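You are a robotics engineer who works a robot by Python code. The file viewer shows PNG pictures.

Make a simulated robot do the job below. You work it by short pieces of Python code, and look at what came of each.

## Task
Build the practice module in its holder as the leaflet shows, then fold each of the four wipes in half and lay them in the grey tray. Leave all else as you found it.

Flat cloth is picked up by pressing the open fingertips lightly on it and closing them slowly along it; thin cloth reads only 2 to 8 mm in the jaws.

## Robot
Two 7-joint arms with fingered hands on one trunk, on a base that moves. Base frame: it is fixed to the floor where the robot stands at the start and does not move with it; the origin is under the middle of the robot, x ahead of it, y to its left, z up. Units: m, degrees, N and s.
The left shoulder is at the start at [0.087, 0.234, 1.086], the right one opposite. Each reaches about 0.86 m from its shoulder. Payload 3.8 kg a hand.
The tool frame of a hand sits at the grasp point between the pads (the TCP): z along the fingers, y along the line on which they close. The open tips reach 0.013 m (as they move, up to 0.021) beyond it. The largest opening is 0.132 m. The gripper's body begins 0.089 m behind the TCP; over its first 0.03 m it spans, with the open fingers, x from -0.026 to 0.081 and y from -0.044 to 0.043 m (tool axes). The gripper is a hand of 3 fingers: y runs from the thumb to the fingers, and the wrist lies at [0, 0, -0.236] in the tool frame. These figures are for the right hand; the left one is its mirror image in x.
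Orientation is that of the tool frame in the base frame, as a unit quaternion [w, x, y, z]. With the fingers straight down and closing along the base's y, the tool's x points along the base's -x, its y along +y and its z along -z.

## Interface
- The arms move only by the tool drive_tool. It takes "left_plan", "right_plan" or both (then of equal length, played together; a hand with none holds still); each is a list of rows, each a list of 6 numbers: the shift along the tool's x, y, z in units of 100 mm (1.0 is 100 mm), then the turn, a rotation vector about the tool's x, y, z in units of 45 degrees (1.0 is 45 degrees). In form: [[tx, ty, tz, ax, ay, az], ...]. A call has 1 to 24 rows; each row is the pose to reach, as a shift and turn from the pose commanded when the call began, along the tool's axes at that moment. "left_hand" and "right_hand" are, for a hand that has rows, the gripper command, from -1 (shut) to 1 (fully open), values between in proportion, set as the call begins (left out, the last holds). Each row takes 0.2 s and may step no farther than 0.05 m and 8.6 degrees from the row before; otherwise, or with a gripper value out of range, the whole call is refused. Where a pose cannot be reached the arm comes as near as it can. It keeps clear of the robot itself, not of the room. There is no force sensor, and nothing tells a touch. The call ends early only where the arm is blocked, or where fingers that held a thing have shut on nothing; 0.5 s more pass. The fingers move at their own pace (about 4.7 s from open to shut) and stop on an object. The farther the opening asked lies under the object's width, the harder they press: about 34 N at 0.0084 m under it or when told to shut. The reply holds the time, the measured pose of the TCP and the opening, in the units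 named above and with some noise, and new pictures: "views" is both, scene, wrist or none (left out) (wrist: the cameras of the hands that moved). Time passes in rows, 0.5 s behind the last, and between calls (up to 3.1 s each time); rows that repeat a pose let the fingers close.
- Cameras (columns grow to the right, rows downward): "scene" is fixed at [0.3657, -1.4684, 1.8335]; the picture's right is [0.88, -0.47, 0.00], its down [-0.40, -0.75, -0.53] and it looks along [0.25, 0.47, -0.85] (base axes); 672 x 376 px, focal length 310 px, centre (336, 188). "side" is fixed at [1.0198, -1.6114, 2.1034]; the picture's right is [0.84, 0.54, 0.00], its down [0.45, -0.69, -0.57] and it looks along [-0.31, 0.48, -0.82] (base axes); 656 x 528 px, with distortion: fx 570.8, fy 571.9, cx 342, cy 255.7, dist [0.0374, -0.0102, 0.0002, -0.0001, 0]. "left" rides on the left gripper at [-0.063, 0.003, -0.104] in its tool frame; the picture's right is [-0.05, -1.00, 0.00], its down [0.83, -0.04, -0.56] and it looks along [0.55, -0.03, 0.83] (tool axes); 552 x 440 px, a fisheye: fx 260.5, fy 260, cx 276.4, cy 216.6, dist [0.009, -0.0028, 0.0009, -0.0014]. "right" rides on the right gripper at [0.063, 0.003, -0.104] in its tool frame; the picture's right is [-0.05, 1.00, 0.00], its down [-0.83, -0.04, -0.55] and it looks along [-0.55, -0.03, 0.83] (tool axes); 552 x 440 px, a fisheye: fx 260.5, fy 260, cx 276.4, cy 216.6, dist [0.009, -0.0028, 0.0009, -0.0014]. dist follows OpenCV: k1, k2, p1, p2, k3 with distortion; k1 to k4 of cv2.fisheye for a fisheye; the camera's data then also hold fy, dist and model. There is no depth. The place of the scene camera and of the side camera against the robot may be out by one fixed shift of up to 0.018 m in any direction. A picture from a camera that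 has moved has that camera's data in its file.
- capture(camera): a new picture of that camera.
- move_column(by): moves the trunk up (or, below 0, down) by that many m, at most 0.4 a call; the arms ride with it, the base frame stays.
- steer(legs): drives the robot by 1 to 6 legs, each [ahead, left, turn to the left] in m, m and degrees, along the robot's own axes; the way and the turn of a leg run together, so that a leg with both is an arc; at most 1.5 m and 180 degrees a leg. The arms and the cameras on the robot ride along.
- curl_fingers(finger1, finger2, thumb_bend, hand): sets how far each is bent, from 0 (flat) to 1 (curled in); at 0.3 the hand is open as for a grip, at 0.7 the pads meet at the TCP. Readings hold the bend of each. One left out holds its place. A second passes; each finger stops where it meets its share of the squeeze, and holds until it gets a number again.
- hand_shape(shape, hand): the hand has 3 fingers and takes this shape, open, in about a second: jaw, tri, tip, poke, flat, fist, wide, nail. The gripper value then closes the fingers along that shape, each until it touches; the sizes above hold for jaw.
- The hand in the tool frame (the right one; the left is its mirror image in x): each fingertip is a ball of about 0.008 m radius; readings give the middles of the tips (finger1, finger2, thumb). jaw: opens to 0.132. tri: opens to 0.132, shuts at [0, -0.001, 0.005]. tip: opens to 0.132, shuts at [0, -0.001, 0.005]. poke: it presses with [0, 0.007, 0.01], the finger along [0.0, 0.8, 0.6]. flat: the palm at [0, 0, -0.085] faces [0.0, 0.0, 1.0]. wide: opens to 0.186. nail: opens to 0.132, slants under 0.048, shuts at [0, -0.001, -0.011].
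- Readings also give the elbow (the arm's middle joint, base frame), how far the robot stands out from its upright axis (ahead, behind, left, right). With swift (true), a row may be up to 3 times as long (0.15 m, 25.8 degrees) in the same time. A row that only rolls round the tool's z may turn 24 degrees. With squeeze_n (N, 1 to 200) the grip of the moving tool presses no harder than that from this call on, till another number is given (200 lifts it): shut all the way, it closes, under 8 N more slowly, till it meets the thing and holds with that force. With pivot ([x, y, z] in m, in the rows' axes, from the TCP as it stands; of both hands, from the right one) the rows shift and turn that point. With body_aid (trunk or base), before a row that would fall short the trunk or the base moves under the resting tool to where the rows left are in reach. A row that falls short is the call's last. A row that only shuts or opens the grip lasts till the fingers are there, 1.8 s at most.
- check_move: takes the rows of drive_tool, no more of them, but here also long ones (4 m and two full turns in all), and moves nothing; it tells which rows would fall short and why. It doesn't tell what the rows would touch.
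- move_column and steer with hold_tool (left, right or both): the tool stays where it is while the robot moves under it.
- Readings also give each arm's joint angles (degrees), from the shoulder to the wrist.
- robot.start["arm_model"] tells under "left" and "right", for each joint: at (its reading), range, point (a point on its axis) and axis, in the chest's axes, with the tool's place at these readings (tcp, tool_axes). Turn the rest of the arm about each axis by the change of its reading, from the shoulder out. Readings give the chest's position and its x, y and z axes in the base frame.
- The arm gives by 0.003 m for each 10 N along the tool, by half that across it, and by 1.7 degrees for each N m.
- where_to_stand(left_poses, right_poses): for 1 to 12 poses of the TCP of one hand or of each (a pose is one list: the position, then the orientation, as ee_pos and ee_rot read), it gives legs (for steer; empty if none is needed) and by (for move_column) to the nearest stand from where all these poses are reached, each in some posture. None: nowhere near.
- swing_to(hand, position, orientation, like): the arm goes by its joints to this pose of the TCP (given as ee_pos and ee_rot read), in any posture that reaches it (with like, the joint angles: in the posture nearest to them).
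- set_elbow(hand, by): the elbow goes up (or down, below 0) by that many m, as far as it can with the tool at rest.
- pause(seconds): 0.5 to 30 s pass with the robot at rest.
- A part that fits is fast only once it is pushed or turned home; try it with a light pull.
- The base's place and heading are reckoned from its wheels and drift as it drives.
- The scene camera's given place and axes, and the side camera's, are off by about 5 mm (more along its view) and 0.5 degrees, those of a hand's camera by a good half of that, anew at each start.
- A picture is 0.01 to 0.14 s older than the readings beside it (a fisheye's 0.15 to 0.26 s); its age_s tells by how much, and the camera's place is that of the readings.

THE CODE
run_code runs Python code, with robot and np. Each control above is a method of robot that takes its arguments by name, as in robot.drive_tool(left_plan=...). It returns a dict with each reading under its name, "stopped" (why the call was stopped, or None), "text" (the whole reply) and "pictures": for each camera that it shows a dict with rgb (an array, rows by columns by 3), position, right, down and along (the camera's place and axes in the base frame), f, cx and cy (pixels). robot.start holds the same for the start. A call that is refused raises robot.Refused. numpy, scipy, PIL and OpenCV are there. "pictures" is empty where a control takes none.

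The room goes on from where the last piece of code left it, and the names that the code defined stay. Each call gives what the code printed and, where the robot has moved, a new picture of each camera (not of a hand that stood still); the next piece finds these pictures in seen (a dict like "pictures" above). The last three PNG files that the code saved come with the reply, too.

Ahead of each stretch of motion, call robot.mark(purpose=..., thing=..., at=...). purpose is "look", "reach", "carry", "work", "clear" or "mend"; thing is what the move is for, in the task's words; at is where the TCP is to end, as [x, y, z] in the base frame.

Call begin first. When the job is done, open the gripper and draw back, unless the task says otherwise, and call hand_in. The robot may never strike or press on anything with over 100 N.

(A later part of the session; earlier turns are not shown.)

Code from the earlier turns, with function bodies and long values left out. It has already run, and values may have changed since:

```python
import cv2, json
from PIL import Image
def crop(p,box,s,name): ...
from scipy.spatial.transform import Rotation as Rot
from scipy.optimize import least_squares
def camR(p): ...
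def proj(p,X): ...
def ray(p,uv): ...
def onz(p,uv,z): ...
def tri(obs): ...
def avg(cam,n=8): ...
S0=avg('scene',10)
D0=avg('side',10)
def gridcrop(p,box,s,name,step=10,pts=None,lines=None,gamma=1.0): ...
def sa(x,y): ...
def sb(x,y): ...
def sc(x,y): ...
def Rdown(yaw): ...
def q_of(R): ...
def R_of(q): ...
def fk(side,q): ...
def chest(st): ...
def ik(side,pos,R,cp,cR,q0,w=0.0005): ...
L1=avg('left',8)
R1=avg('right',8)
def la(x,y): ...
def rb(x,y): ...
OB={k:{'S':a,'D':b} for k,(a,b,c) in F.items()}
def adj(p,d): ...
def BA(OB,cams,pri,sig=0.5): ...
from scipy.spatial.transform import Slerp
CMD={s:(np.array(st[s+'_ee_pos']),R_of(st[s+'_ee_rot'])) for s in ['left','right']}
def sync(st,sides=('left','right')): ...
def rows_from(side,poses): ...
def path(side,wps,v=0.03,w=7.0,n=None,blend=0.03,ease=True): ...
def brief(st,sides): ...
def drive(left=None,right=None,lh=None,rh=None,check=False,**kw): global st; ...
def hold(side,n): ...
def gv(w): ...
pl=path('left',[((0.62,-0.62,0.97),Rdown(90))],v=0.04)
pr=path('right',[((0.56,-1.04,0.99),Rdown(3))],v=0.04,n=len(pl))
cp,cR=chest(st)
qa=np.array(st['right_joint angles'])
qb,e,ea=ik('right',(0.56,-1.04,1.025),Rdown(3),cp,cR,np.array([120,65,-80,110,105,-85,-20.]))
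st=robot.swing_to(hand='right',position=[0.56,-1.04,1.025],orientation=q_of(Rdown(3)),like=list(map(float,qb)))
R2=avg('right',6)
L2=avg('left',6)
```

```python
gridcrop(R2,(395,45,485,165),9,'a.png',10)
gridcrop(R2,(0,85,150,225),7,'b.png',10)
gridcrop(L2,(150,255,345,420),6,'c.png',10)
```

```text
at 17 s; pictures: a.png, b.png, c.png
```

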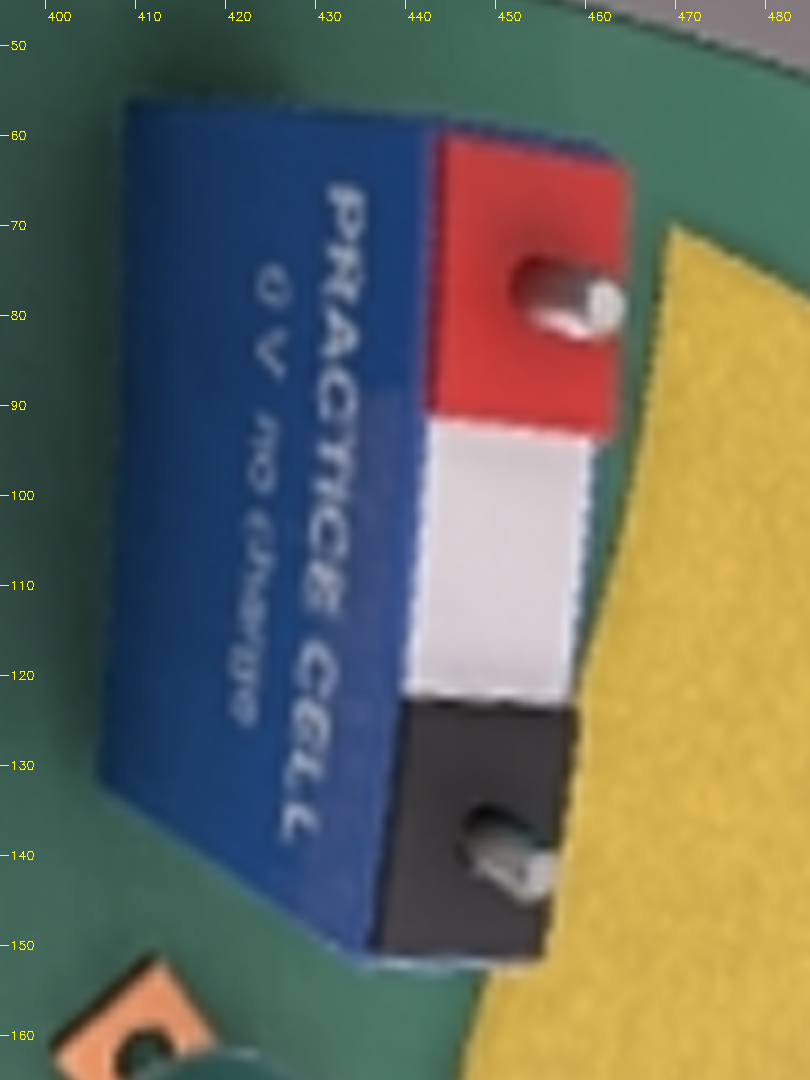

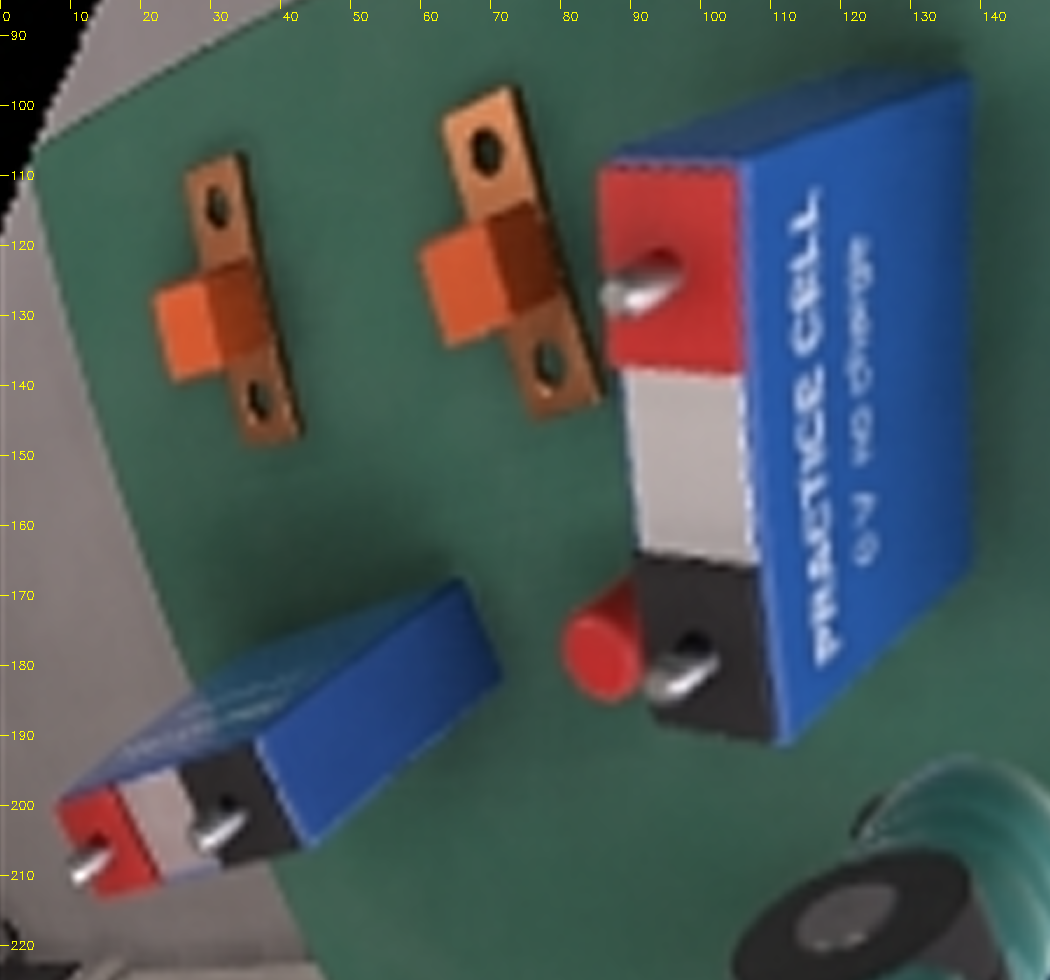

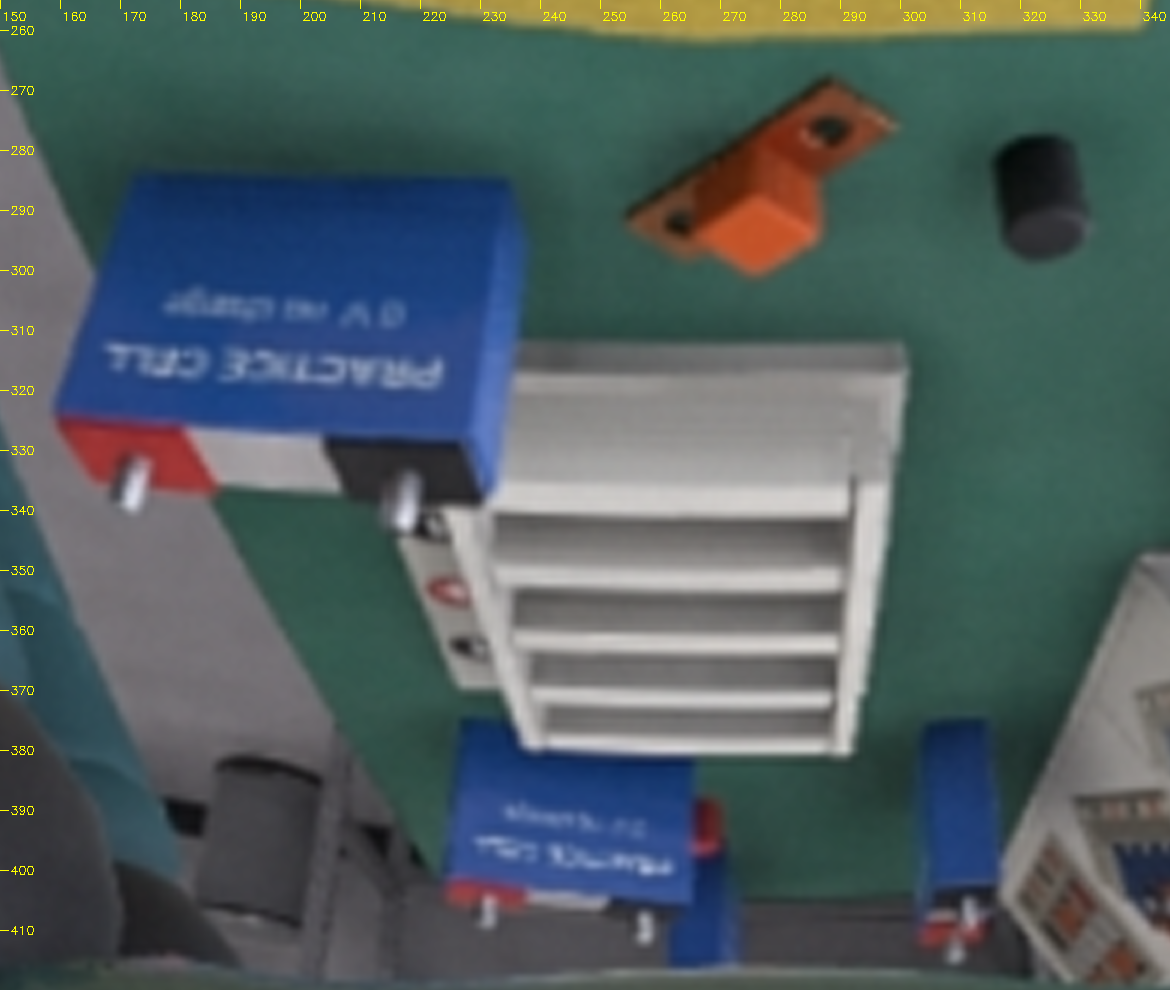

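```python
def cr(x0,y0,s): return lambda x,y:(x0+x/s,y0+y/s)
DIM=dict(zt=0.824,hb=0.012,bf=0.089,bb=0.067,bw=0.116,wo=0.0585,wi=0.0505,hw=0.043,ww=0.104,hd=0.04,dt=0.008,pitch=0.048,dl=0.05,mx=0.075,
         L=0.1,W=0.03,H=0.072,ps=0.032,ph=0.088,lt=0.003,kh=0.022,ch=0.022)
POSE=dict(hold=[0.612,-1.029,2.9],A=[0.522,-0.865,5],B=[0.569,-1.233,-13],C=[0.733,-1.248,94],D=[0.63,-1.424,97],L1=[0.629,-0.839,47],L2=[0.541,-1.328,7],L3=[0.534,-1.428,-2],rc=[0.626,-1.315,0],bc=[0.695,-0.835,0])
def loc(o,n,d):
    if o=='hold':
        if n[0]=='m': return [-d['mx'],(2.5-int(n[1]))*d['pitch'],d['hb']]
        if n.startswith('base_'): return [-d['bf'] if n[5]=='F' else d['bb'],d['bw']*(1 if n[6]=='L' else -1),d['hb']]
        if n.startswith('wall_') or n.startswith('wain_'): return [(d['wo'] if n[2]=='l' else d['wi'])*(-1 if n[5]=='F' else 1),d['ww']*(1 if n[6]=='L' else -1),d['hw']]
        if n[0]=='d': return [d['dl']*(-1 if n[2]=='F' else 1),(2-int(n[1]))*d['pitch']+d['dt']*(1 if n[3]=='L' else -1),d['hd']]
    if o in 'ABCD':
        if n[0]=='P': return [d['ps']*(-1 if n[1]=='+' else 1),0,d['ph']]
        return [d['L']/2*(-1 if n[1]=='+' else 1),d['W']/2*(1 if n[2]=='l' else -1),d['H'] if n[0]=='t' else 0]
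    if o[0]=='L':
        if n=='k': return [0,0,d['kh']]
        return [d['pitch']/2*(-1 if n=='h1' else 1),0,d['lt']]
    return [0,0,d['ch']]
def wpt(o,l,POSE=POSE,d=DIM):
    x,y,a=POSE[o];c,s=np.cos(np.radians(a)),np.sin(np.radians(a))
    return np.array([x+c*l[0]-s*l[1],y+s*l[0]+c*l[1],d['zt']+l[2]])
MO=[]
def add(cam,o,f,**k):
    for n,v in k.items(): MO.append((cam,o,n.replace('_p','+').replace('_m','-'),f(*v)))
for k,v in OB.items():
    for c,uv in v.items():
        if c=='R0' or (k,c) in [('wall_BR','R1'),('wall_FR','D'),('wall_BL','R1')]: continue
        if k[:5] in('base_','wall_') or k[0]=='m': MO.append((c,'hold',k,uv))
        elif k[0] in 'ABCD': MO.append((c,k[0],'P'+k[1],uv))
        elif k[0]=='L': MO.append((c,k[:2],k[2:],uv))
        elif k.endswith('cap'): MO.append((c,k[0]+'c','t',uv))
add('L1','hold',la,wain_BL=(343,108),wain_BR=(1216,111),wain_FL=(388,495),wain_FR=(1167,495),d0BL=(350,113),d0BR=(407,103),d0FL=(392,490),d0FR=(442,487),d1BL=(537,83),d1BR=(604,76),d1FL=(562,480),d1FR=(621,478),d2BL=(748,69),d2BR=(817,70),d2FL=(749,474),d2FR=(810,474),d3BL=(957,77),d3BR=(1023,84),d3FL=(940,478),d3FR=(997,479),d4BL=(1153,107),d4BR=(1208,116),d4FL=(1115,487),d4FR=(1163,490))
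add('R2','hold',cr(130,60,4),base_FR=(205,137),base_FL=(1010,104),m4=(353,167),m3=(523,152),m2=(696,146),m1=(866,147),wall_FR=(222,256),wain_FR=(224,277),wall_FL=(1005,223),wain_FL=(1004,247),wain_BR=(292,603),wall_BR=(293,624),wain_BL=(961,579),wall_BL=(961,599),
 d4FR=(231,284),d4FL=(286,279),d4BR=(290,598),d4BL=(337,597),d3FR=(404,267),d3FL=(464,263),d3BR=(442,593),d3BL=(494,592),d2FR=(590,255),d2FL=(652,253),d2BR=(600,586),d2BL=(655,584),d1FR=(770,251),d1FL=(828,251),d1BR=(761,579),d1BL=(813,578),d0FR=(945,253),d0FL=(998,255),d0BR=(914,575),d0BL=(960,575))
add('R2','A',cr(395,45,9),b_pr=(126,98),b_mr=(97,780),t_pr=(424,122),t_mr=(357,963),t_pl=(617,150),t_ml=(542,964),P_p=(604,305),P_m=(535,873))
f=cr(0,85,7)
add('R2','B',f,b_pl=(973,74),b_ml=(974,567),t_pl=(748,160),t_ml=(787,745),t_pr=(607,157),b_pr=(868,68),P_p=(617,297),P_m=(663,686))
add('R2','D',f,b_ml=(462,577),b_mr=(503,677),t_ml=(262,735),t_mr=(312,846),t_pl=(58,793),P_p=(79,871),P_m=(204,838))
add('R2','L2',f,h1=(487,152),h2=(548,366),k=(464,285));add('R2','L3',f,h1=(218,208),h2=(259,402),k=(187,330));add('R2','rc',f,t=(601,657))
f=cr(150,255,6)
add('L2','A',f,b_pl=(135,173),b_ml=(510,180),t_pl=(55,415),t_ml=(468,437),t_mr=(494,497),b_mr=(528,240),P_p=(133,503),P_m=(403,521))
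add('L2','L1',f,h2=(829,129),h1=(682,222),k=(757,237));add('L2','bc',f,t=(1045,231));add('L2','B',f,P_p=(489,920),P_m=(645,936));add('L2','C',f,P_m=(971,920),P_p=(956,954))
add('L2','hold',f,base_BL=(907,371),wall_BR=(851,753),wall_FR=(524,748),m3=(452,591),m4=(470,647))
add('L1','A',la,t_mr=(143,492),b_mr=(277,413),b_pr=(345,680))
add('R1','D',rb,b_pl=(73,398),b_ml=(346,357),t_pl=(52,519),t_ml=(380,477),t_mr=(384,545))
add('R1','B',rb,b_pr=(743,112),b_mr=(657,355),t_pr=(856,187),t_pl=(922,205));add('R1','C',rb,b_pl=(516,586),t_pl=(560,712))
CAMS={'S':S0,'D':D0,'L1':L1,'R1':R1,'L2':L2,'R2':R2}
PRI={'S':(0.02,1),'D':(0.02,1),'L1':(0.004,0.5),'L2':(0.004,0.5),'R1':(0.003,0.4),'R2':(0.002,0.3)}
def MBA(MO,CAMS,PRI,fixdim=(),verbose=True):
    ck=list(CAMS);dk=[k for k in DIM if k not in fixdim];ok=list(POSE)
    def un(x):
        d=dict(DIM);d.update(zip(dk,x[:len(dk)]));i=len(dk)
        P_={o:[x[i+3*j],x[i+3*j+1],x[i+3*j+2]*1000] for j,o in enumerate(ok)};i+=3*len(ok)
        return d,P_,x[i:].reshape(-1,6)
    x0=np.r_[[DIM[k] for k in dk],np.ravel([np.array(POSE[o])*[1,1,.001] for o in ok]),np.zeros(6*len(ck))]
    def f(x):
        d,P_,cd=un(x);r=[]
        for i,c in enumerate(ck):
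            m=[q for q in MO if q[0]==c]
            r.append(((proj(adj(CAMS[c],cd[i]),[wpt(o,loc(o,n,d),P_,d) for _,o,n,_ in m])-np.array([q[3] for q in m]))/0.35).ravel())
            r.append(cd[i]/np.r_[[PRI[c][0]]*3,[np.radians(PRI[c][1])]*3])
        r.append((x-x0)[:-6*len(ck)]/0.05)
        return np.concatenate(r)
    r=least_squares(f,x0,loss='soft_l1',x_scale=0.001)
    d,P_,cd=un(r.x);DIM.update(d);POSE.update(P_)
    C={c:adj(CAMS[c],cd[i]) for i,c in enumerate(ck)}
    for i,c in enumerate(ck): print(c,(cd[i,:3]*1000).round(1),np.degrees(cd[i,3:]).round(2))
    print({k:round(float(v)*1000,1) for k,v in DIM.items()});print({k:np.round(v,4).tolist() for k,v in POSE.items()})
    for c,o,n,uv in MO:
        if c in C:
            e=proj(C[c],wpt(o,loc(o,n,DIM)))[0]-uv
            if np.linalg.norm(e)>0.8: print(c,o,n,e.round(1))
    return C
C=MBA(MO,CAMS,PRI)
def toolcam(p,st,side):
    R=R_of(st[side+'_ee_rot']);q=dict(p);q['position']=R.inv().apply(p['position']-np.array(st[side+'_ee_pos']))
    for k in ['right','down','along']: q[k]=R.inv().apply(p[k])
    return q
TC=toolcam(R2,st,'right');print(TC['position'],camR(TC))
def ballring(p,c,r):
    d=np.array(c)-p['position'];d/=np.linalg.norm(d);a=np.cross(d,[0.3,0.5,0.8]);a/=np.linalg.norm(a);b=np.cross(d,a)
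    return [c+r*(np.cos(t)*a+np.sin(t)*b) for t in np.linspace(0,2*np.pi,17)]
gridcrop(TC,(100,140,470,260),3.6,'a.png',20,lines=[ballring(TC,np.array(t),0.008) for t in st['right_fingertips']])
```

```text
S [  3.6 -18.6   1. ] [-0.11  0.01 -0.02]
D [ 9.5 -0.1 -3.2] [-0.39 -0.25  0.33]
L1 [-2.3  0.2 -4. ] [-0.5  0.1 -0.3]
R1 [ 1.  -1.   0.9] [-0.18 -0.12 -0.11]
L2 [-2.5 -1.5 -2.5] [-0.11 -0.5  -0.11]
R2 [0.5 1.  1. ] [-0.34 -0.22 -0.03]
{'zt': 823.0, 'hb': 11.6, 'bf': 89.5, 'bb': 66.4, 'bw': 115.5, 'wo': 59.4, 'wi': 52.4, 'hw': 39.5, 'ww': 105.2, 'hd': 39.9, 'dt': 7.7, 'pitch': 48.0, 'dl': 50.4, 'mx': 75.1, 'L': 98.4, 'W': 26.6, 'H': 74.1, 'ps': 32.0, 'ph': 88.4, 'lt': 2.8, 'kh': 20.5, 'ch': 21.0}
{'hold': [0.611, -1.031, 2.8202], 'A': [0.5209, -0.8663, 5.6139], 'B': [0.5685, -1.2351, -11.7127], 'C': [0.7322, -1.2505, 93.6773], 'D': [0.629, -1.4248, 96.4021], 'L1': [0.628, -0.8418, 46.6864], 'L2': [0.5399, -1.3303, 5.9186], 'L3': [0.5332, -1.4301, -2.183], 'rc': [0.6237, -1.3183, -0.0], 'bc': [0.6942, -0.8381, 0.0]}
D hold wall_FL [-0.3 -0.8]
L1 A P- [-0.4  1.9]
L1 B P+ [1.8 0.5]
L1 B P- [-0.9 -1.6]
L1 rc t [1.9 1.9]
D L2 k [-0.8  0.6]
S L3 h2 [-0.9  0.5]
L1 hold wain_BR [-0.9  0.3]
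R2 hold d4BR [0.9 0.2]
R2 hold d4BL [ 0.9 -0.1]
R2 hold d3FL [-0.9 -0.2]
R2 hold d2FR [-1.  0.]
R2 hold d2FL [-1.6 -0. ]
R2 A t-l [-1.2  0.1]
R2 A P+ [-0.9 -0.2]
R2 B b+r [-2.2  0.3]
R2 B P+ [ 1.  -0.2]
L2 A t-l [ 0.9 -0.1]
L2 A b-r [-0.4  0.9]
L2 A P+ [-1.  0.]
L2 hold m3 [1.1 0. ]
L2 hold m4 [ 1.5 -0.1]
L1 A t-r [ 0.3 -1.1]
L1 A b+r [ 0.9 -0.5]
R1 B t+r [ 0.4 -0.7]
[ 0.063   0.0028 -0.1044] [[-0.0522  0.9986  0.0011]
 [-0.8312 -0.0428 -0.5544]
 [-0.5536 -0.0298  0.8323]]
at 17 s; pictures: a.png
```

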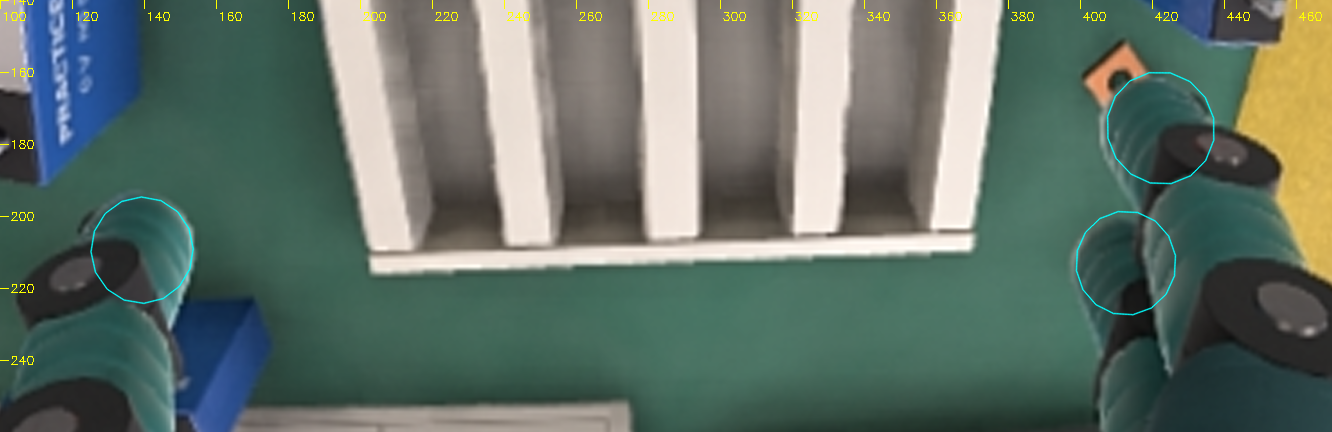

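```python
from scipy.ndimage import map_coordinates
def box_edges(lo,hi,skip_bottom=False):
    E=[]
    for ax in range(3):
        a,b=[i for i in range(3) if i!=ax]
        for sa_ in (0,1):
            for sb_ in (0,1):
                p=np.zeros(3);q=np.zeros(3);p[ax]=lo[ax];q[ax]=hi[ax]
                p[a]=q[a]=(lo,hi)[sa_][a];p[b]=q[b]=(lo,hi)[sb_][b]
                n1=np.zeros(3);n1[a]=2*sa_-1;n2=np.zeros(3);n2[b]=2*sb_-1
                if skip_bottom and ax!=2 and p[2]==lo[2]: continue
                E.append((p,q,[n1,n2]))
    return E
def cell_model():
    d=DIM;lo=np.array([-d['L']/2,-d['W']/2,0]);hi=np.array([d['L']/2,d['W']/2,d['H']])
    return box_edges(lo,hi),[(lo,hi)]
def hold_model():
    d=DIM;E=[];B=[]
    up=[np.array([0,0,1.])]
    def top(lo,hi):
        B.append((np.array(lo),np.array(hi)));z=hi[2]
        c=[np.array([lo[0],lo[1],z]),np.array([hi[0],lo[1],z]),np.array([hi[0],hi[1],z]),np.array([lo[0],hi[1],z])]
        return [(c[i],c[(i+1)%4],up) for i in range(4)]
    E+=top([-d['bf'],-d['bw'],0],[d['bb'],d['bw'],d['hb']])
    E+=top([-d['wo'],-d['ww'],d['hb']],[-d['wi'],d['ww'],d['hw']])+top([d['wi'],-d['ww'],d['hb']],[d['wo'],d['ww'],d['hw']])
    for i in range(5):
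        y=(2-i)*d['pitch'];e=top([-d['dl'],y-d['dt'],d['hb']],[d['dl'],y+d['dt'],d['hd']]);E+=[e[0],e[2]]
    return E,B
def T_of(o,z=None):
    x,y,a=POSE[o];return np.array([x,y,DIM['zt'] if z is None else z]),Rot.from_euler('z',a,degrees=True)
def hidden(cam,X,boxes):
    d=X-cam;h=np.zeros(len(X),bool)
    for lo,hi in boxes:
        with np.errstate(divide='ignore',invalid='ignore'):
            t1=(lo+3e-4-cam)/d;t2=(hi-3e-4-cam)/d
        tn=np.minimum(t1,t2).max(1);tf=np.maximum(t1,t2).min(1)
        h|=(tn<tf)&(tn<0.995)&(tf>0)
    return h
def samples(p,model,T,occ=(),mask=None,ds=0.003):
    E,B=model;t,R=T;cam=R.inv().apply(p['position']-t);X=[];Dv=[]
    for a,b,ns in E:
        if not any(n@(cam-(a+b)/2)>0.002 for n in ns): continue
        n=max(2,int(np.linalg.norm(b-a)/ds))
        for u in (np.arange(n)+0.5)/n: X.append(a+(b-a)*u);Dv.append((b-a)/np.linalg.norm(b-a))
    X=np.array(X);Dv=np.array(Dv);k=~hidden(cam,X,B);W=R.apply(X)+t
    for m2,(t2,R2_) in occ: k&=~hidden(R2_.inv().apply(p['position']-t2),R2_.inv().apply(W-t2),[(lo-0.0015,hi+0.0015) for lo,hi in m2[1]])
    uv=proj(p,W);h,w=p['rgb'].shape[:2]
    k&=(uv[:,0]>4)&(uv[:,0]<w-5)&(uv[:,1]>4)&(uv[:,1]<h-5)
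    if mask is not None:
        k[k]&=~mask[np.round(uv[k,1]).astype(int),np.round(uv[k,0]).astype(int)]
    return X[k],Dv[k]
def fmask(p):
    if p.get('model')!='fisheye': return None
    im=p['rgb'].astype(float);r,g,b=im[...,0],im[...,1],im[...,2]
    m=((b>0.88*g)&(b<1.25*g)&(r<0.72*g)).astype(np.uint8)
    m=cv2.morphologyEx(m,cv2.MORPH_OPEN,np.ones((5,5),np.uint8));m[392:]=1
    return cv2.dilate(m,np.ones((9,9),np.uint8))>0
def efit(ps,model,T,free=(0,1,5),occ=(),rs=(5,3,2,2),prior=None,show=None,s=4,extra=None):
    if isinstance(ps,dict): ps=[ps]
    t,R=T;free=list(free);t0,R0_=t,R
    for r in rs:
        dat=[]
        for p in ps:
            X,Dv=samples(p,model,(t,R),occ,fmask(p))
            uv=proj(p,R.apply(X)+t);tg=proj(p,R.apply(X+Dv*1e-4)+t)-uv;tg/=np.linalg.norm(tg,axis=1)[:,None];nn=np.c_[-tg[:,1],tg[:,0]]
            o=np.arange(-r-0.5,r+0.51,0.25);im=p['rgb'].astype(float);pr=0
            for tt in (-1,0,1):
                q=uv[:,None]+nn[:,None]*o[None,:,None]+tg[:,None]*tt
                pr=pr+np.stack([map_coordinates(im[...,c],[q[...,1],q[...,0]],order=1,mode='nearest') for c in range(3)],-1)/3
            g=np.linalg.norm(pr[:,4:]-pr[:,:-4],axis=2);oo=o[2:-2]
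            j=np.argmax(g*np.exp(-0.5*(oo/(r*0.9))**2),1);gm=g[np.arange(len(g)),j]
            wv=np.maximum(g-0.6*gm[:,None],0)*(np.abs(oo[None]-oo[j][:,None])<=1.25);off=(wv*oo).sum(1)/np.maximum(wv.sum(1),1e-9)
            k=(gm>7)&(np.abs(off)<r-0.2)
            dat.append((p,X[k],nn[k],(uv+nn*off[:,None])[k]))
        def ap(x):
            d=np.zeros(6);d[free]=x;return t+d[:3],Rot.from_rotvec(d[3:])*R
        def f(x):
            t_,R_=ap(x);res=[((proj(p,R_.apply(X)+t_)-m)*nn).sum(1)/0.4 for p,X,nn,m in dat]
            if prior: res.append(np.r_[(t_-t0)/prior[0],np.degrees((R_*R0_.inv()).as_rotvec())/prior[1]])
            return np.concatenate(res)
        sol=least_squares(f,np.zeros(len(free)),loss='cauchy',x_scale=0.001);t,R=ap(sol.x)
    print('fit',t,'ypr',R.as_euler('ZYX',degrees=True).round(2),'d mm',((t-t0)*1000).round(1),'n',len(sol.fun),'med px',round(np.median(np.abs(sol.fun))*0.4,2))
    if show: overlay(ps[0],[(model,(t,R))],show,s,occ=occ,pts=extra)
    return t,R
def overlay(p,items,name,s=4,box=None,occ=(),pts=None):
    W=np.concatenate([T[1].apply(samples(p,m,T,occ,None,0.002)[0])+T[0] for m,T in items]);uv=proj(p,W)
    if box is None: box=(int(uv[:,0].min()-15),int(uv[:,1].min()-15),int(uv[:,0].max()+15),int(uv[:,1].max()+15))
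    s=min(s,1000/max(box[2]-box[0],box[3]-box[1]))
    gridcrop(p,box,s,name,20,pts=pts);o=np.array(Image.open(name))
    for q in (uv-box[:2])*s: cv2.circle(o,(int(round(q[0])),int(round(q[1]))),1,(255,0,255),-1)
    Image.fromarray(o).save(name)
robot.mark(purpose='reach',thing='first cell',at=[0.521,-0.866,0.889])
drive(right=path('right',[((0.535,-0.92,0.985),Rdown(5.6)),((0.521,-0.866,0.95),Rdown(5.6))],v=0.025),rh=gv(0.06))
R3=avg('right',5)
TA=efit(R3,cell_model(),T_of('A'),show='a.png')
TH=efit(R3,hold_model(),T_of('hold'),occ=[(cell_model(),TA)],show='b.png')
print(st['right_fingertips'])
```

```text
right pos [ 0.5215 -0.8665  0.9497] err mm [ 0.5 -0.5 -0.3] rot err [-0.11 -0.01 -0.1 ] w 0.0605 q [135.7, 33.0, -81.4, 100.3, 110.5, -84.5, -0.5] t 19.9 stopped None
fit [ 0.5204 -0.8666  0.823 ] ypr [5.26 0.   0.  ] d mm [-0.4 -0.3  0. ] n 112 med px 0.35
fit [ 0.6102 -1.0292  0.823 ] ypr [2.63 0.   0.  ] d mm [-0.8  1.8  0. ] n 568 med px 0.29
[[0.013, 0.038, 0.0044], [-0.0122, 0.0381, 0.0051], [0.0002, -0.0399, 0.0036]]
at 20 s; pictures: scene, right, side, a.png, b.png
```

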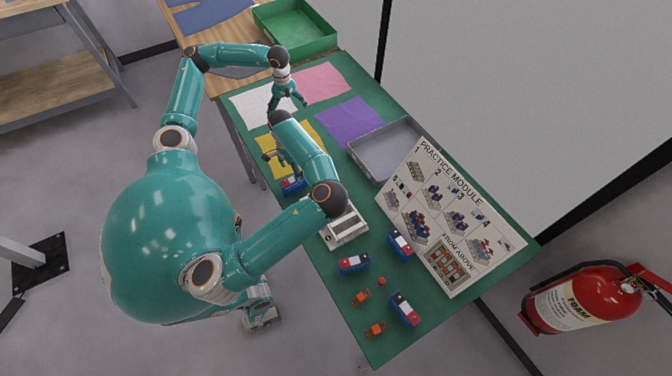

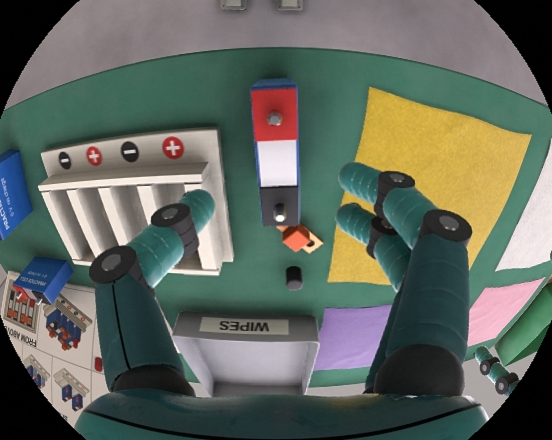

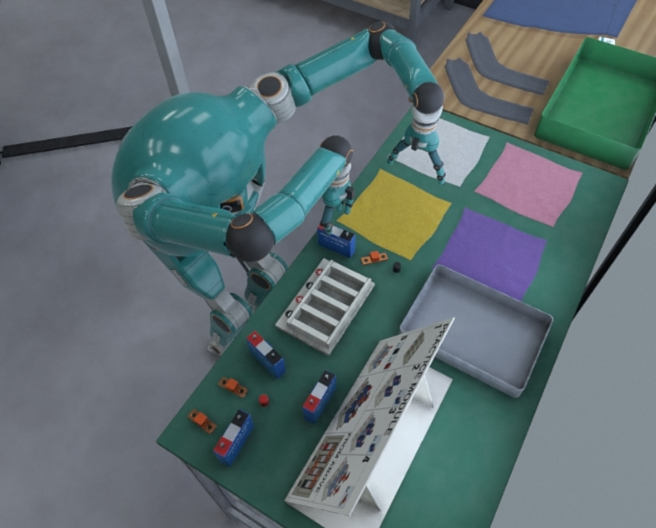

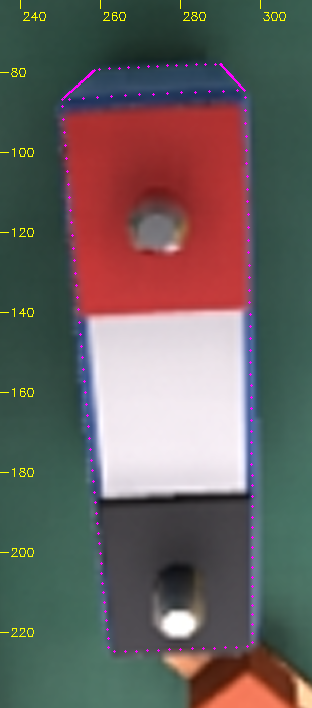

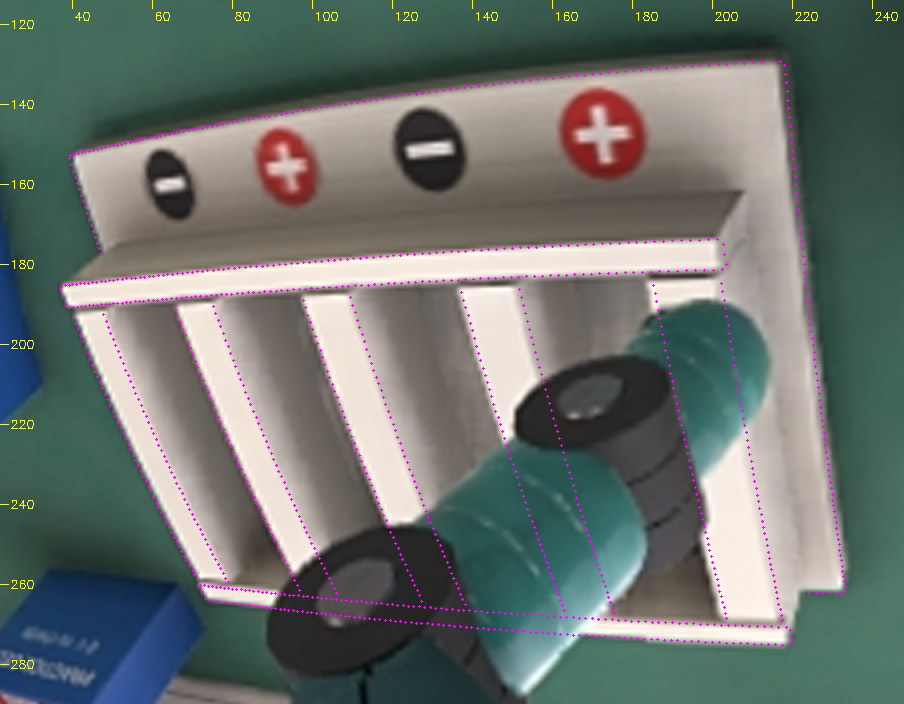

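```python
yawA=5.3;pA=np.array([0.5204,-0.8658,0.884])
drive(right=path('right',[(pA,Rdown(yawA))],v=0.02),rh=gv(0.042))
drive(right=hold('right',1),rh=-1)
print(st['right_fingertips'],st['right_bend'])
R4=avg('right',3)
TA2=efit(R4,cell_model(),TA,show='a.png')
```

```text
right pos [ 0.5207 -0.8659  0.8839] err mm [ 0.3 -0.1 -0.1] rot err [0.  0.  0.2] w 0.0418 q [129.8, 30.9, -85.2, 102.7, 103.3, -79.6, 2.1] t 21.3 stopped None
right pos [ 0.5206 -0.8657  0.8834] err mm [ 0.2  0.1 -0.6] rot err [-0.01  0.11  0.2 ] w 0.0241 q [129.8, 31.0, -85.2, 102.8, 103.2, -79.4, 2.2] t 22.7 stopped None
[[0.0121, 0.0191, 0.0051], [-0.0115, 0.0191, 0.0052], [0.0001, -0.02, 0.0036]] [0.64, 0.64, 0.63]
fit [ 0.5203 -0.8663  0.823 ] ypr [5.43 0.   0.  ] d mm [-0.1  0.2  0. ] n 103 med px 0.23
at 23 s; pictures: scene, right, side, a.png
```

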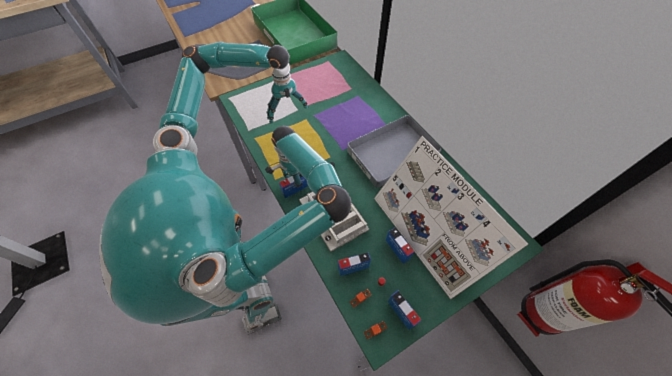

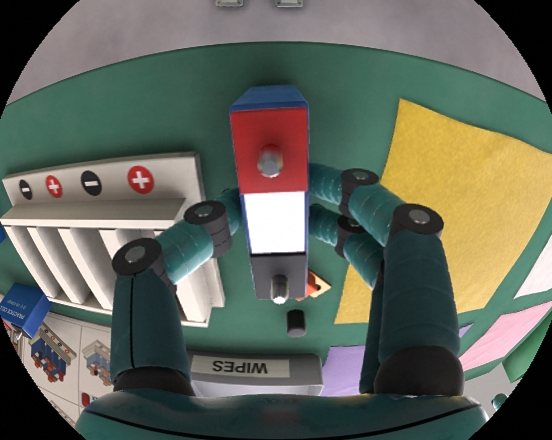

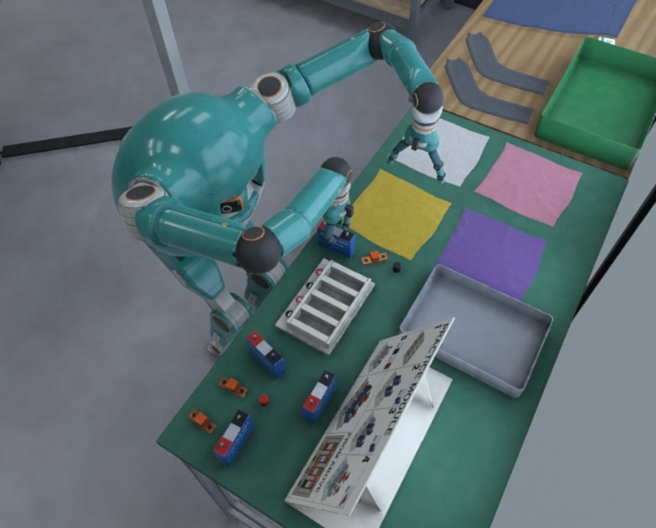

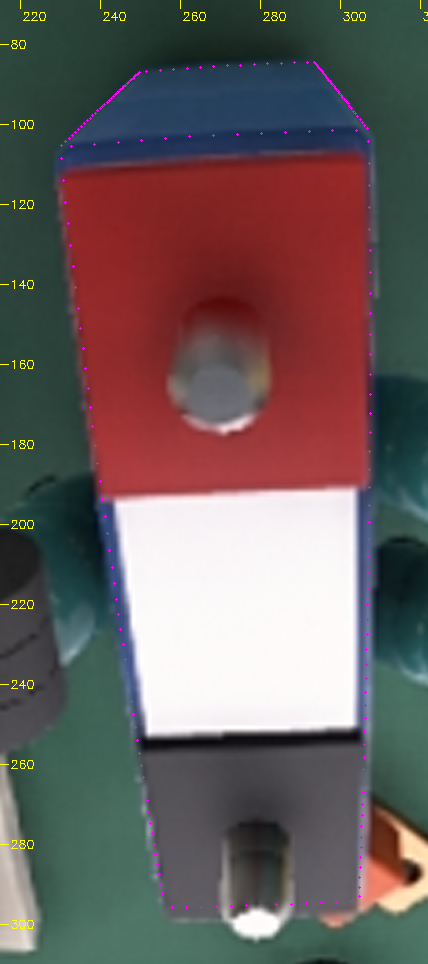

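```python
def meas(side='right'): return np.array(st[side+'_ee_pos']),R_of(st[side+'_ee_rot'])
def mul(A,B): return A[0]+A[1].apply(B[0]),A[1]*B[1]
def inv(A): return -A[1].inv().apply(A[0]),A[1].inv()
def Tz(x,y,z,a=0): return np.array([x,y,z],float),Rot.from_euler('z',a,degrees=True)
def slotT(TH,i,flip,dz=0): return mul(TH,Tz(0,(2.5-i)*DIM['pitch'],DIM['hb']+dz,180 if flip else 0))
G=mul(inv(meas()),TA2)   # cell in tool
tgt=mul(slotT(TH,1,False,0.037),inv(G));print(tgt[0],tgt[1].as_euler('ZYX',degrees=True))
yw=2.7
robot.mark(purpose='carry',thing='first cell to slot 1',at=list(map(float,tgt[0]-[0,0,0.037])))
drive(right=path('right',[(pA+[0,0,0.068],Rdown(yawA)),(tgt[0]+[0,0,0.018],Rdown(yw)),(tgt[0],Rdown(yw))],v=0.022,blend=0.015))
R5=avg('right',5);L5=avg('left',3)
TA3=efit(R5,cell_model(),mul(meas(),G),free=range(6),prior=(0.001,1),show='a.png')
TH=efit(R5,hold_model(),TH,occ=[(cell_model(),TA3)],show='b.png')
rel=mul(inv(slotT(TH,1,False)),TA3);print('cell rel slot',rel[0]*1000,rel[1].as_euler('ZYX',degrees=True))
overlay(L5,[(cell_model(),TA3),(hold_model(),TH)],'c.png',s=7)
```

```text
[ 0.6072 -0.9566  0.932 ] [-177.2949   -0.1144  179.9945]
right pos [ 0.6079 -0.9572  0.9318] err mm [ 0.7 -0.6 -0.2] rot err [ 0.23 -0.11  0.05] w 0.0241 q [128.6, 45.9, -83.1, 97.7, 106.3, -86.0, -14.2] t 25.4 stopped None
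fit [ 0.6077 -0.9584  0.8739] ypr [ 2.9   0.49 -0.66] d mm [-0.1 -0.8  2.6] n 121 med px 0.37
fit [ 0.6108 -1.0286  0.823 ] ypr [2.89 0.   0.  ] d mm [0.6 0.6 0. ] n 391 med px 0.61
cell rel slot [ 0.4849 -1.7527 39.4307] [ 0.015   0.4876 -0.6566]
at 25 s; pictures: scene, right, side, a.png, b.png, c.png
```

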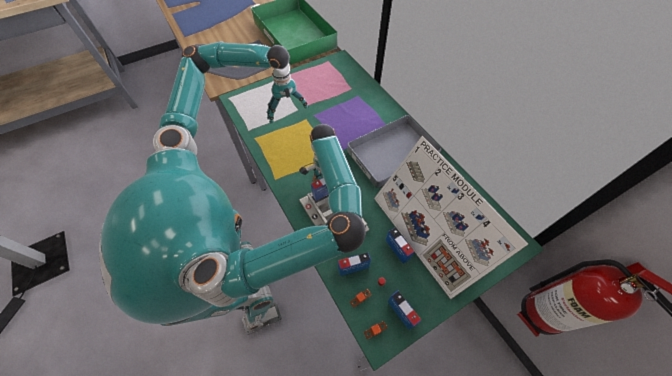

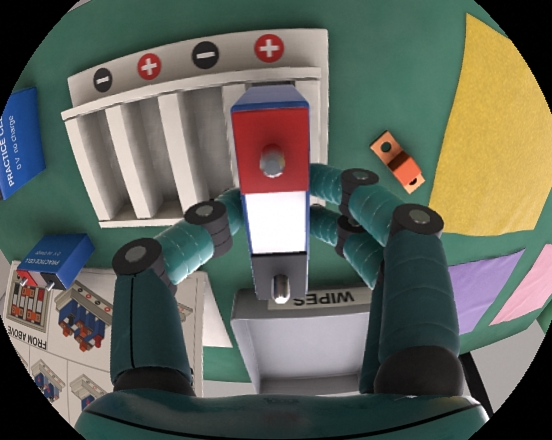

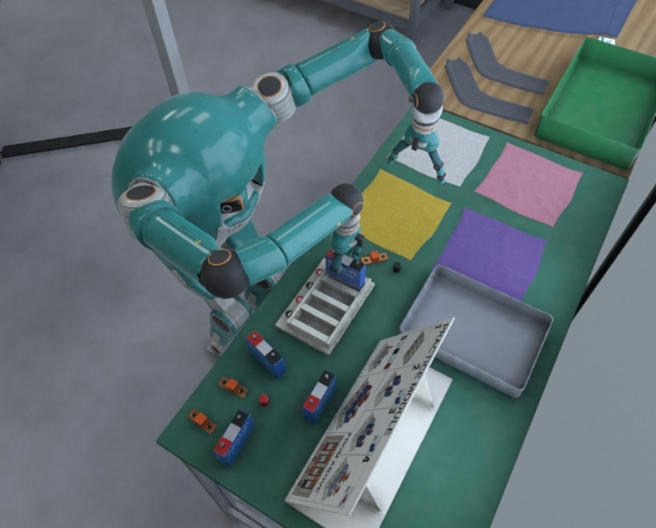

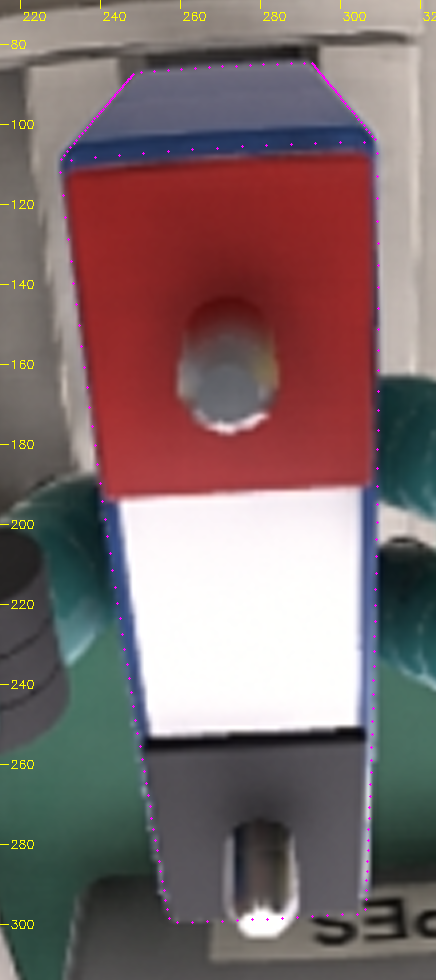

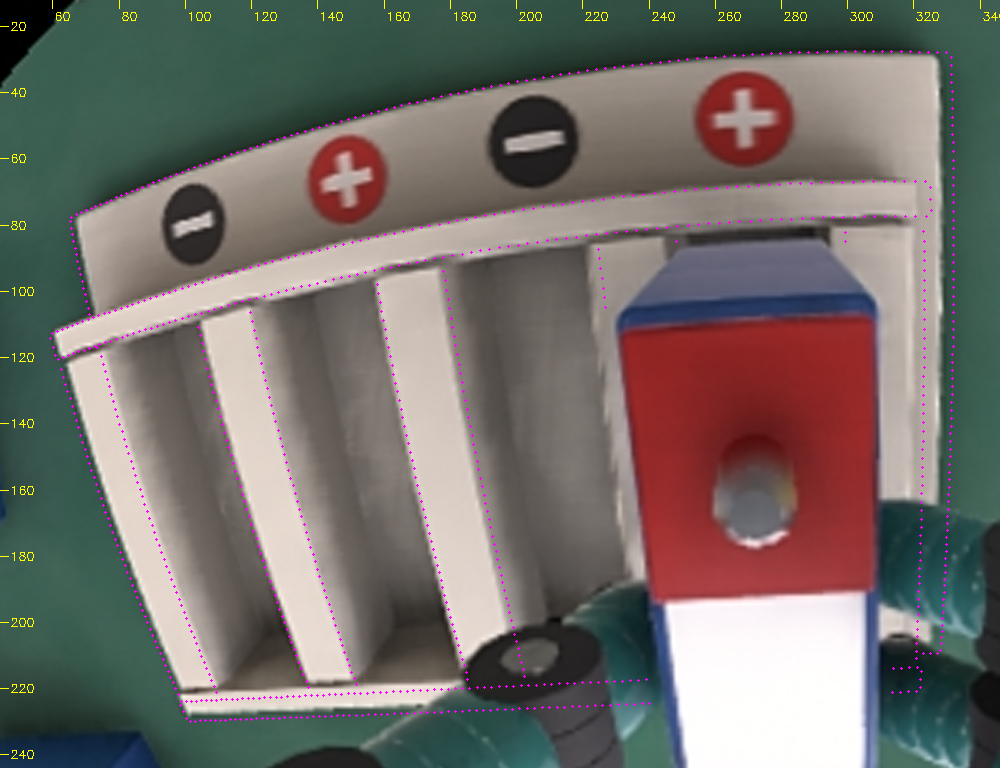

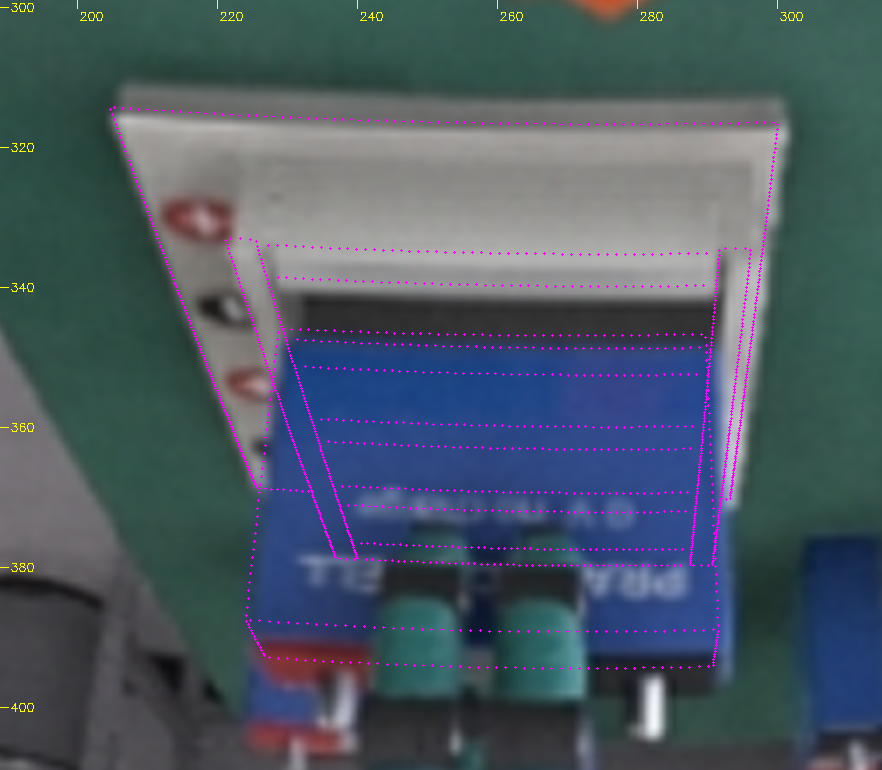

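```python
for p in (R2,R3,R5):
    T=efit(p,hold_model(),TH,free=(0,1,2,5),occ=[(cell_model(),TA3)] if p is R5 else (),rs=(6,4,3,2,2))
    T6=efit(p,hold_model(),T,free=range(6),occ=[(cell_model(),TA3)] if p is R5 else (),rs=(3,2,2))
overlay(R5,[(hold_model(),T)],'b.png',occ=[(cell_model(),TA3)])
for T_ in (T,T6):
    rel=mul(inv(slotT(T_,1,False)),TA3);print('cell rel slot',rel[0]*1000,rel[1].as_euler('ZYX',degrees=True))
TH=T
```

```text
fit [ 0.6092 -1.0303  0.8221] ypr [2.78 0.   0.  ] d mm [-1.5 -1.7 -0.9] n 779 med px 0.22
fit [ 0.6091 -1.0303  0.8221] ypr [2.83 0.22 0.17] d mm [-0.1  0.   0. ] n 779 med px 0.23
fit [ 0.611  -1.0309  0.8211] ypr [2.62 0.   0.  ] d mm [ 0.2 -2.3 -1.8] n 564 med px 0.21
fit [ 0.6107 -1.0301  0.8218] ypr [ 2.83 -0.06  0.59] d mm [-0.3  0.8  0.7] n 565 med px 0.11
fit [ 0.6109 -1.0309  0.8191] ypr [2.83 0.   0.  ] d mm [ 0.1 -2.3 -3.9] n 542 med px 0.2
fit [ 0.611  -1.0307  0.8193] ypr [ 2.85 -0.2   0.5 ] d mm [0.1 0.1 0.2] n 545 med px 0.16
cell rel slot [ 0.4543  0.5484 43.2983] [ 0.0684  0.4876 -0.6566]
cell rel slot [ 0.5567  0.8938 42.4208] [ 0.0476  0.6894 -1.1612]
at 25 s; pictures: b.png
```

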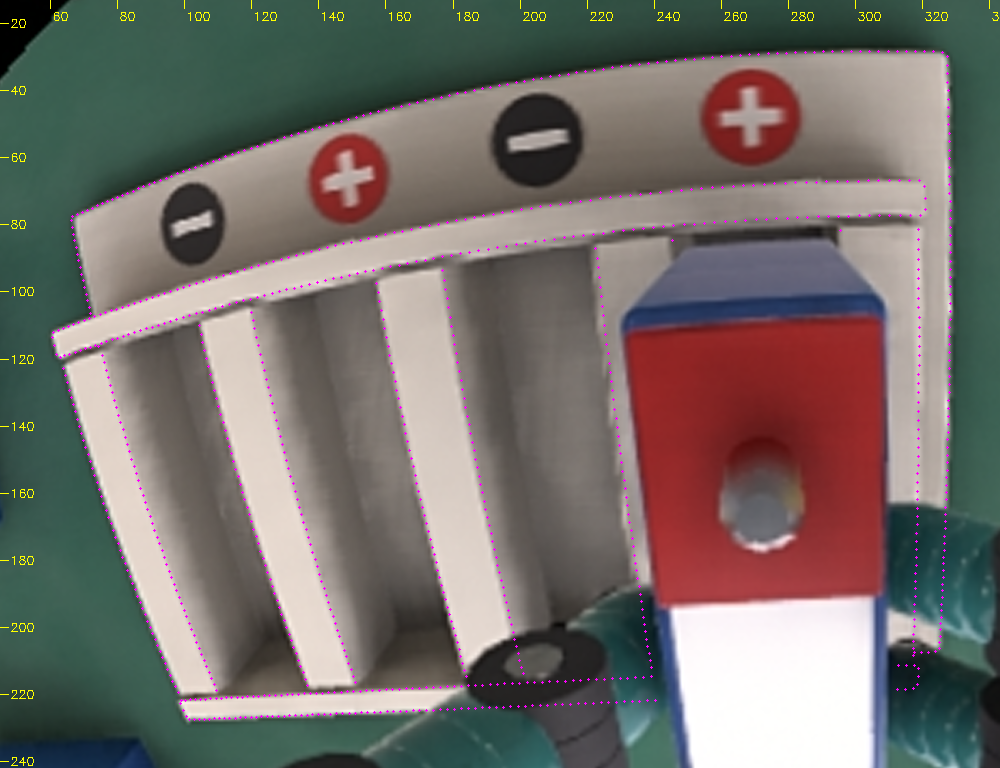

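```python
p0=CMD['right'][0]+[-0.0002,-0.0001,0];Rr=CMD['right'][1]
zs=[0.004,0.012,0.021,0.029,0.035,0.039,0.042,0.044]
drive(right=[(p0-[0,0,z],Rr) for z in zs])
R6=avg('right',3)
TA4=efit(R6,cell_model(),mul(meas(),mul(inv((np.array([0.6079,-0.9572,0.9318]),Rr)),TA3)),free=range(6),prior=(0.001,1))
T=efit(R6,hold_model(),TH,free=(0,1,2,5),occ=[(cell_model(),TA4)],rs=(6,4,3,2,2),show='b.png')
rel=mul(inv(slotT(T,1,False)),TA4);print('cell rel slot',rel[0]*1000,rel[1].as_euler('ZYX',degrees=True))
print(st['right_fingertips'],st['chest position'])
```

```text
right pos [ 0.6073 -0.9576  0.8949] err mm [ 0.3 -0.9  6.9] rot err [ 0.35 -0.34  0.05] w 0.0248 q [125.8, 45.2, -85.6, 99.2, 103.0, -82.0, -13.1] t 27.2 stopped None
fit [ 0.606  -0.9583  0.838 ] ypr [ 3.13  1.58 -0.21] d mm [-1.4  0.1  1. ] n 120 med px 0.39
fit [ 0.6104 -1.0306  0.8217] ypr [2.87 0.   0.  ] d mm [-0.5  0.3  2.6] n 507 med px 0.26
cell rel slot [-0.731   0.397   4.7722] [ 0.2608  1.5792 -0.2096]
[[0.0121, 0.0191, 0.0051], [-0.0115, 0.0191, 0.0052], [-0.0001, -0.0199, 0.0036]] [0.172, -0.9415, 1.0766]
at 27 s; pictures: scene, right, side, b.png
```

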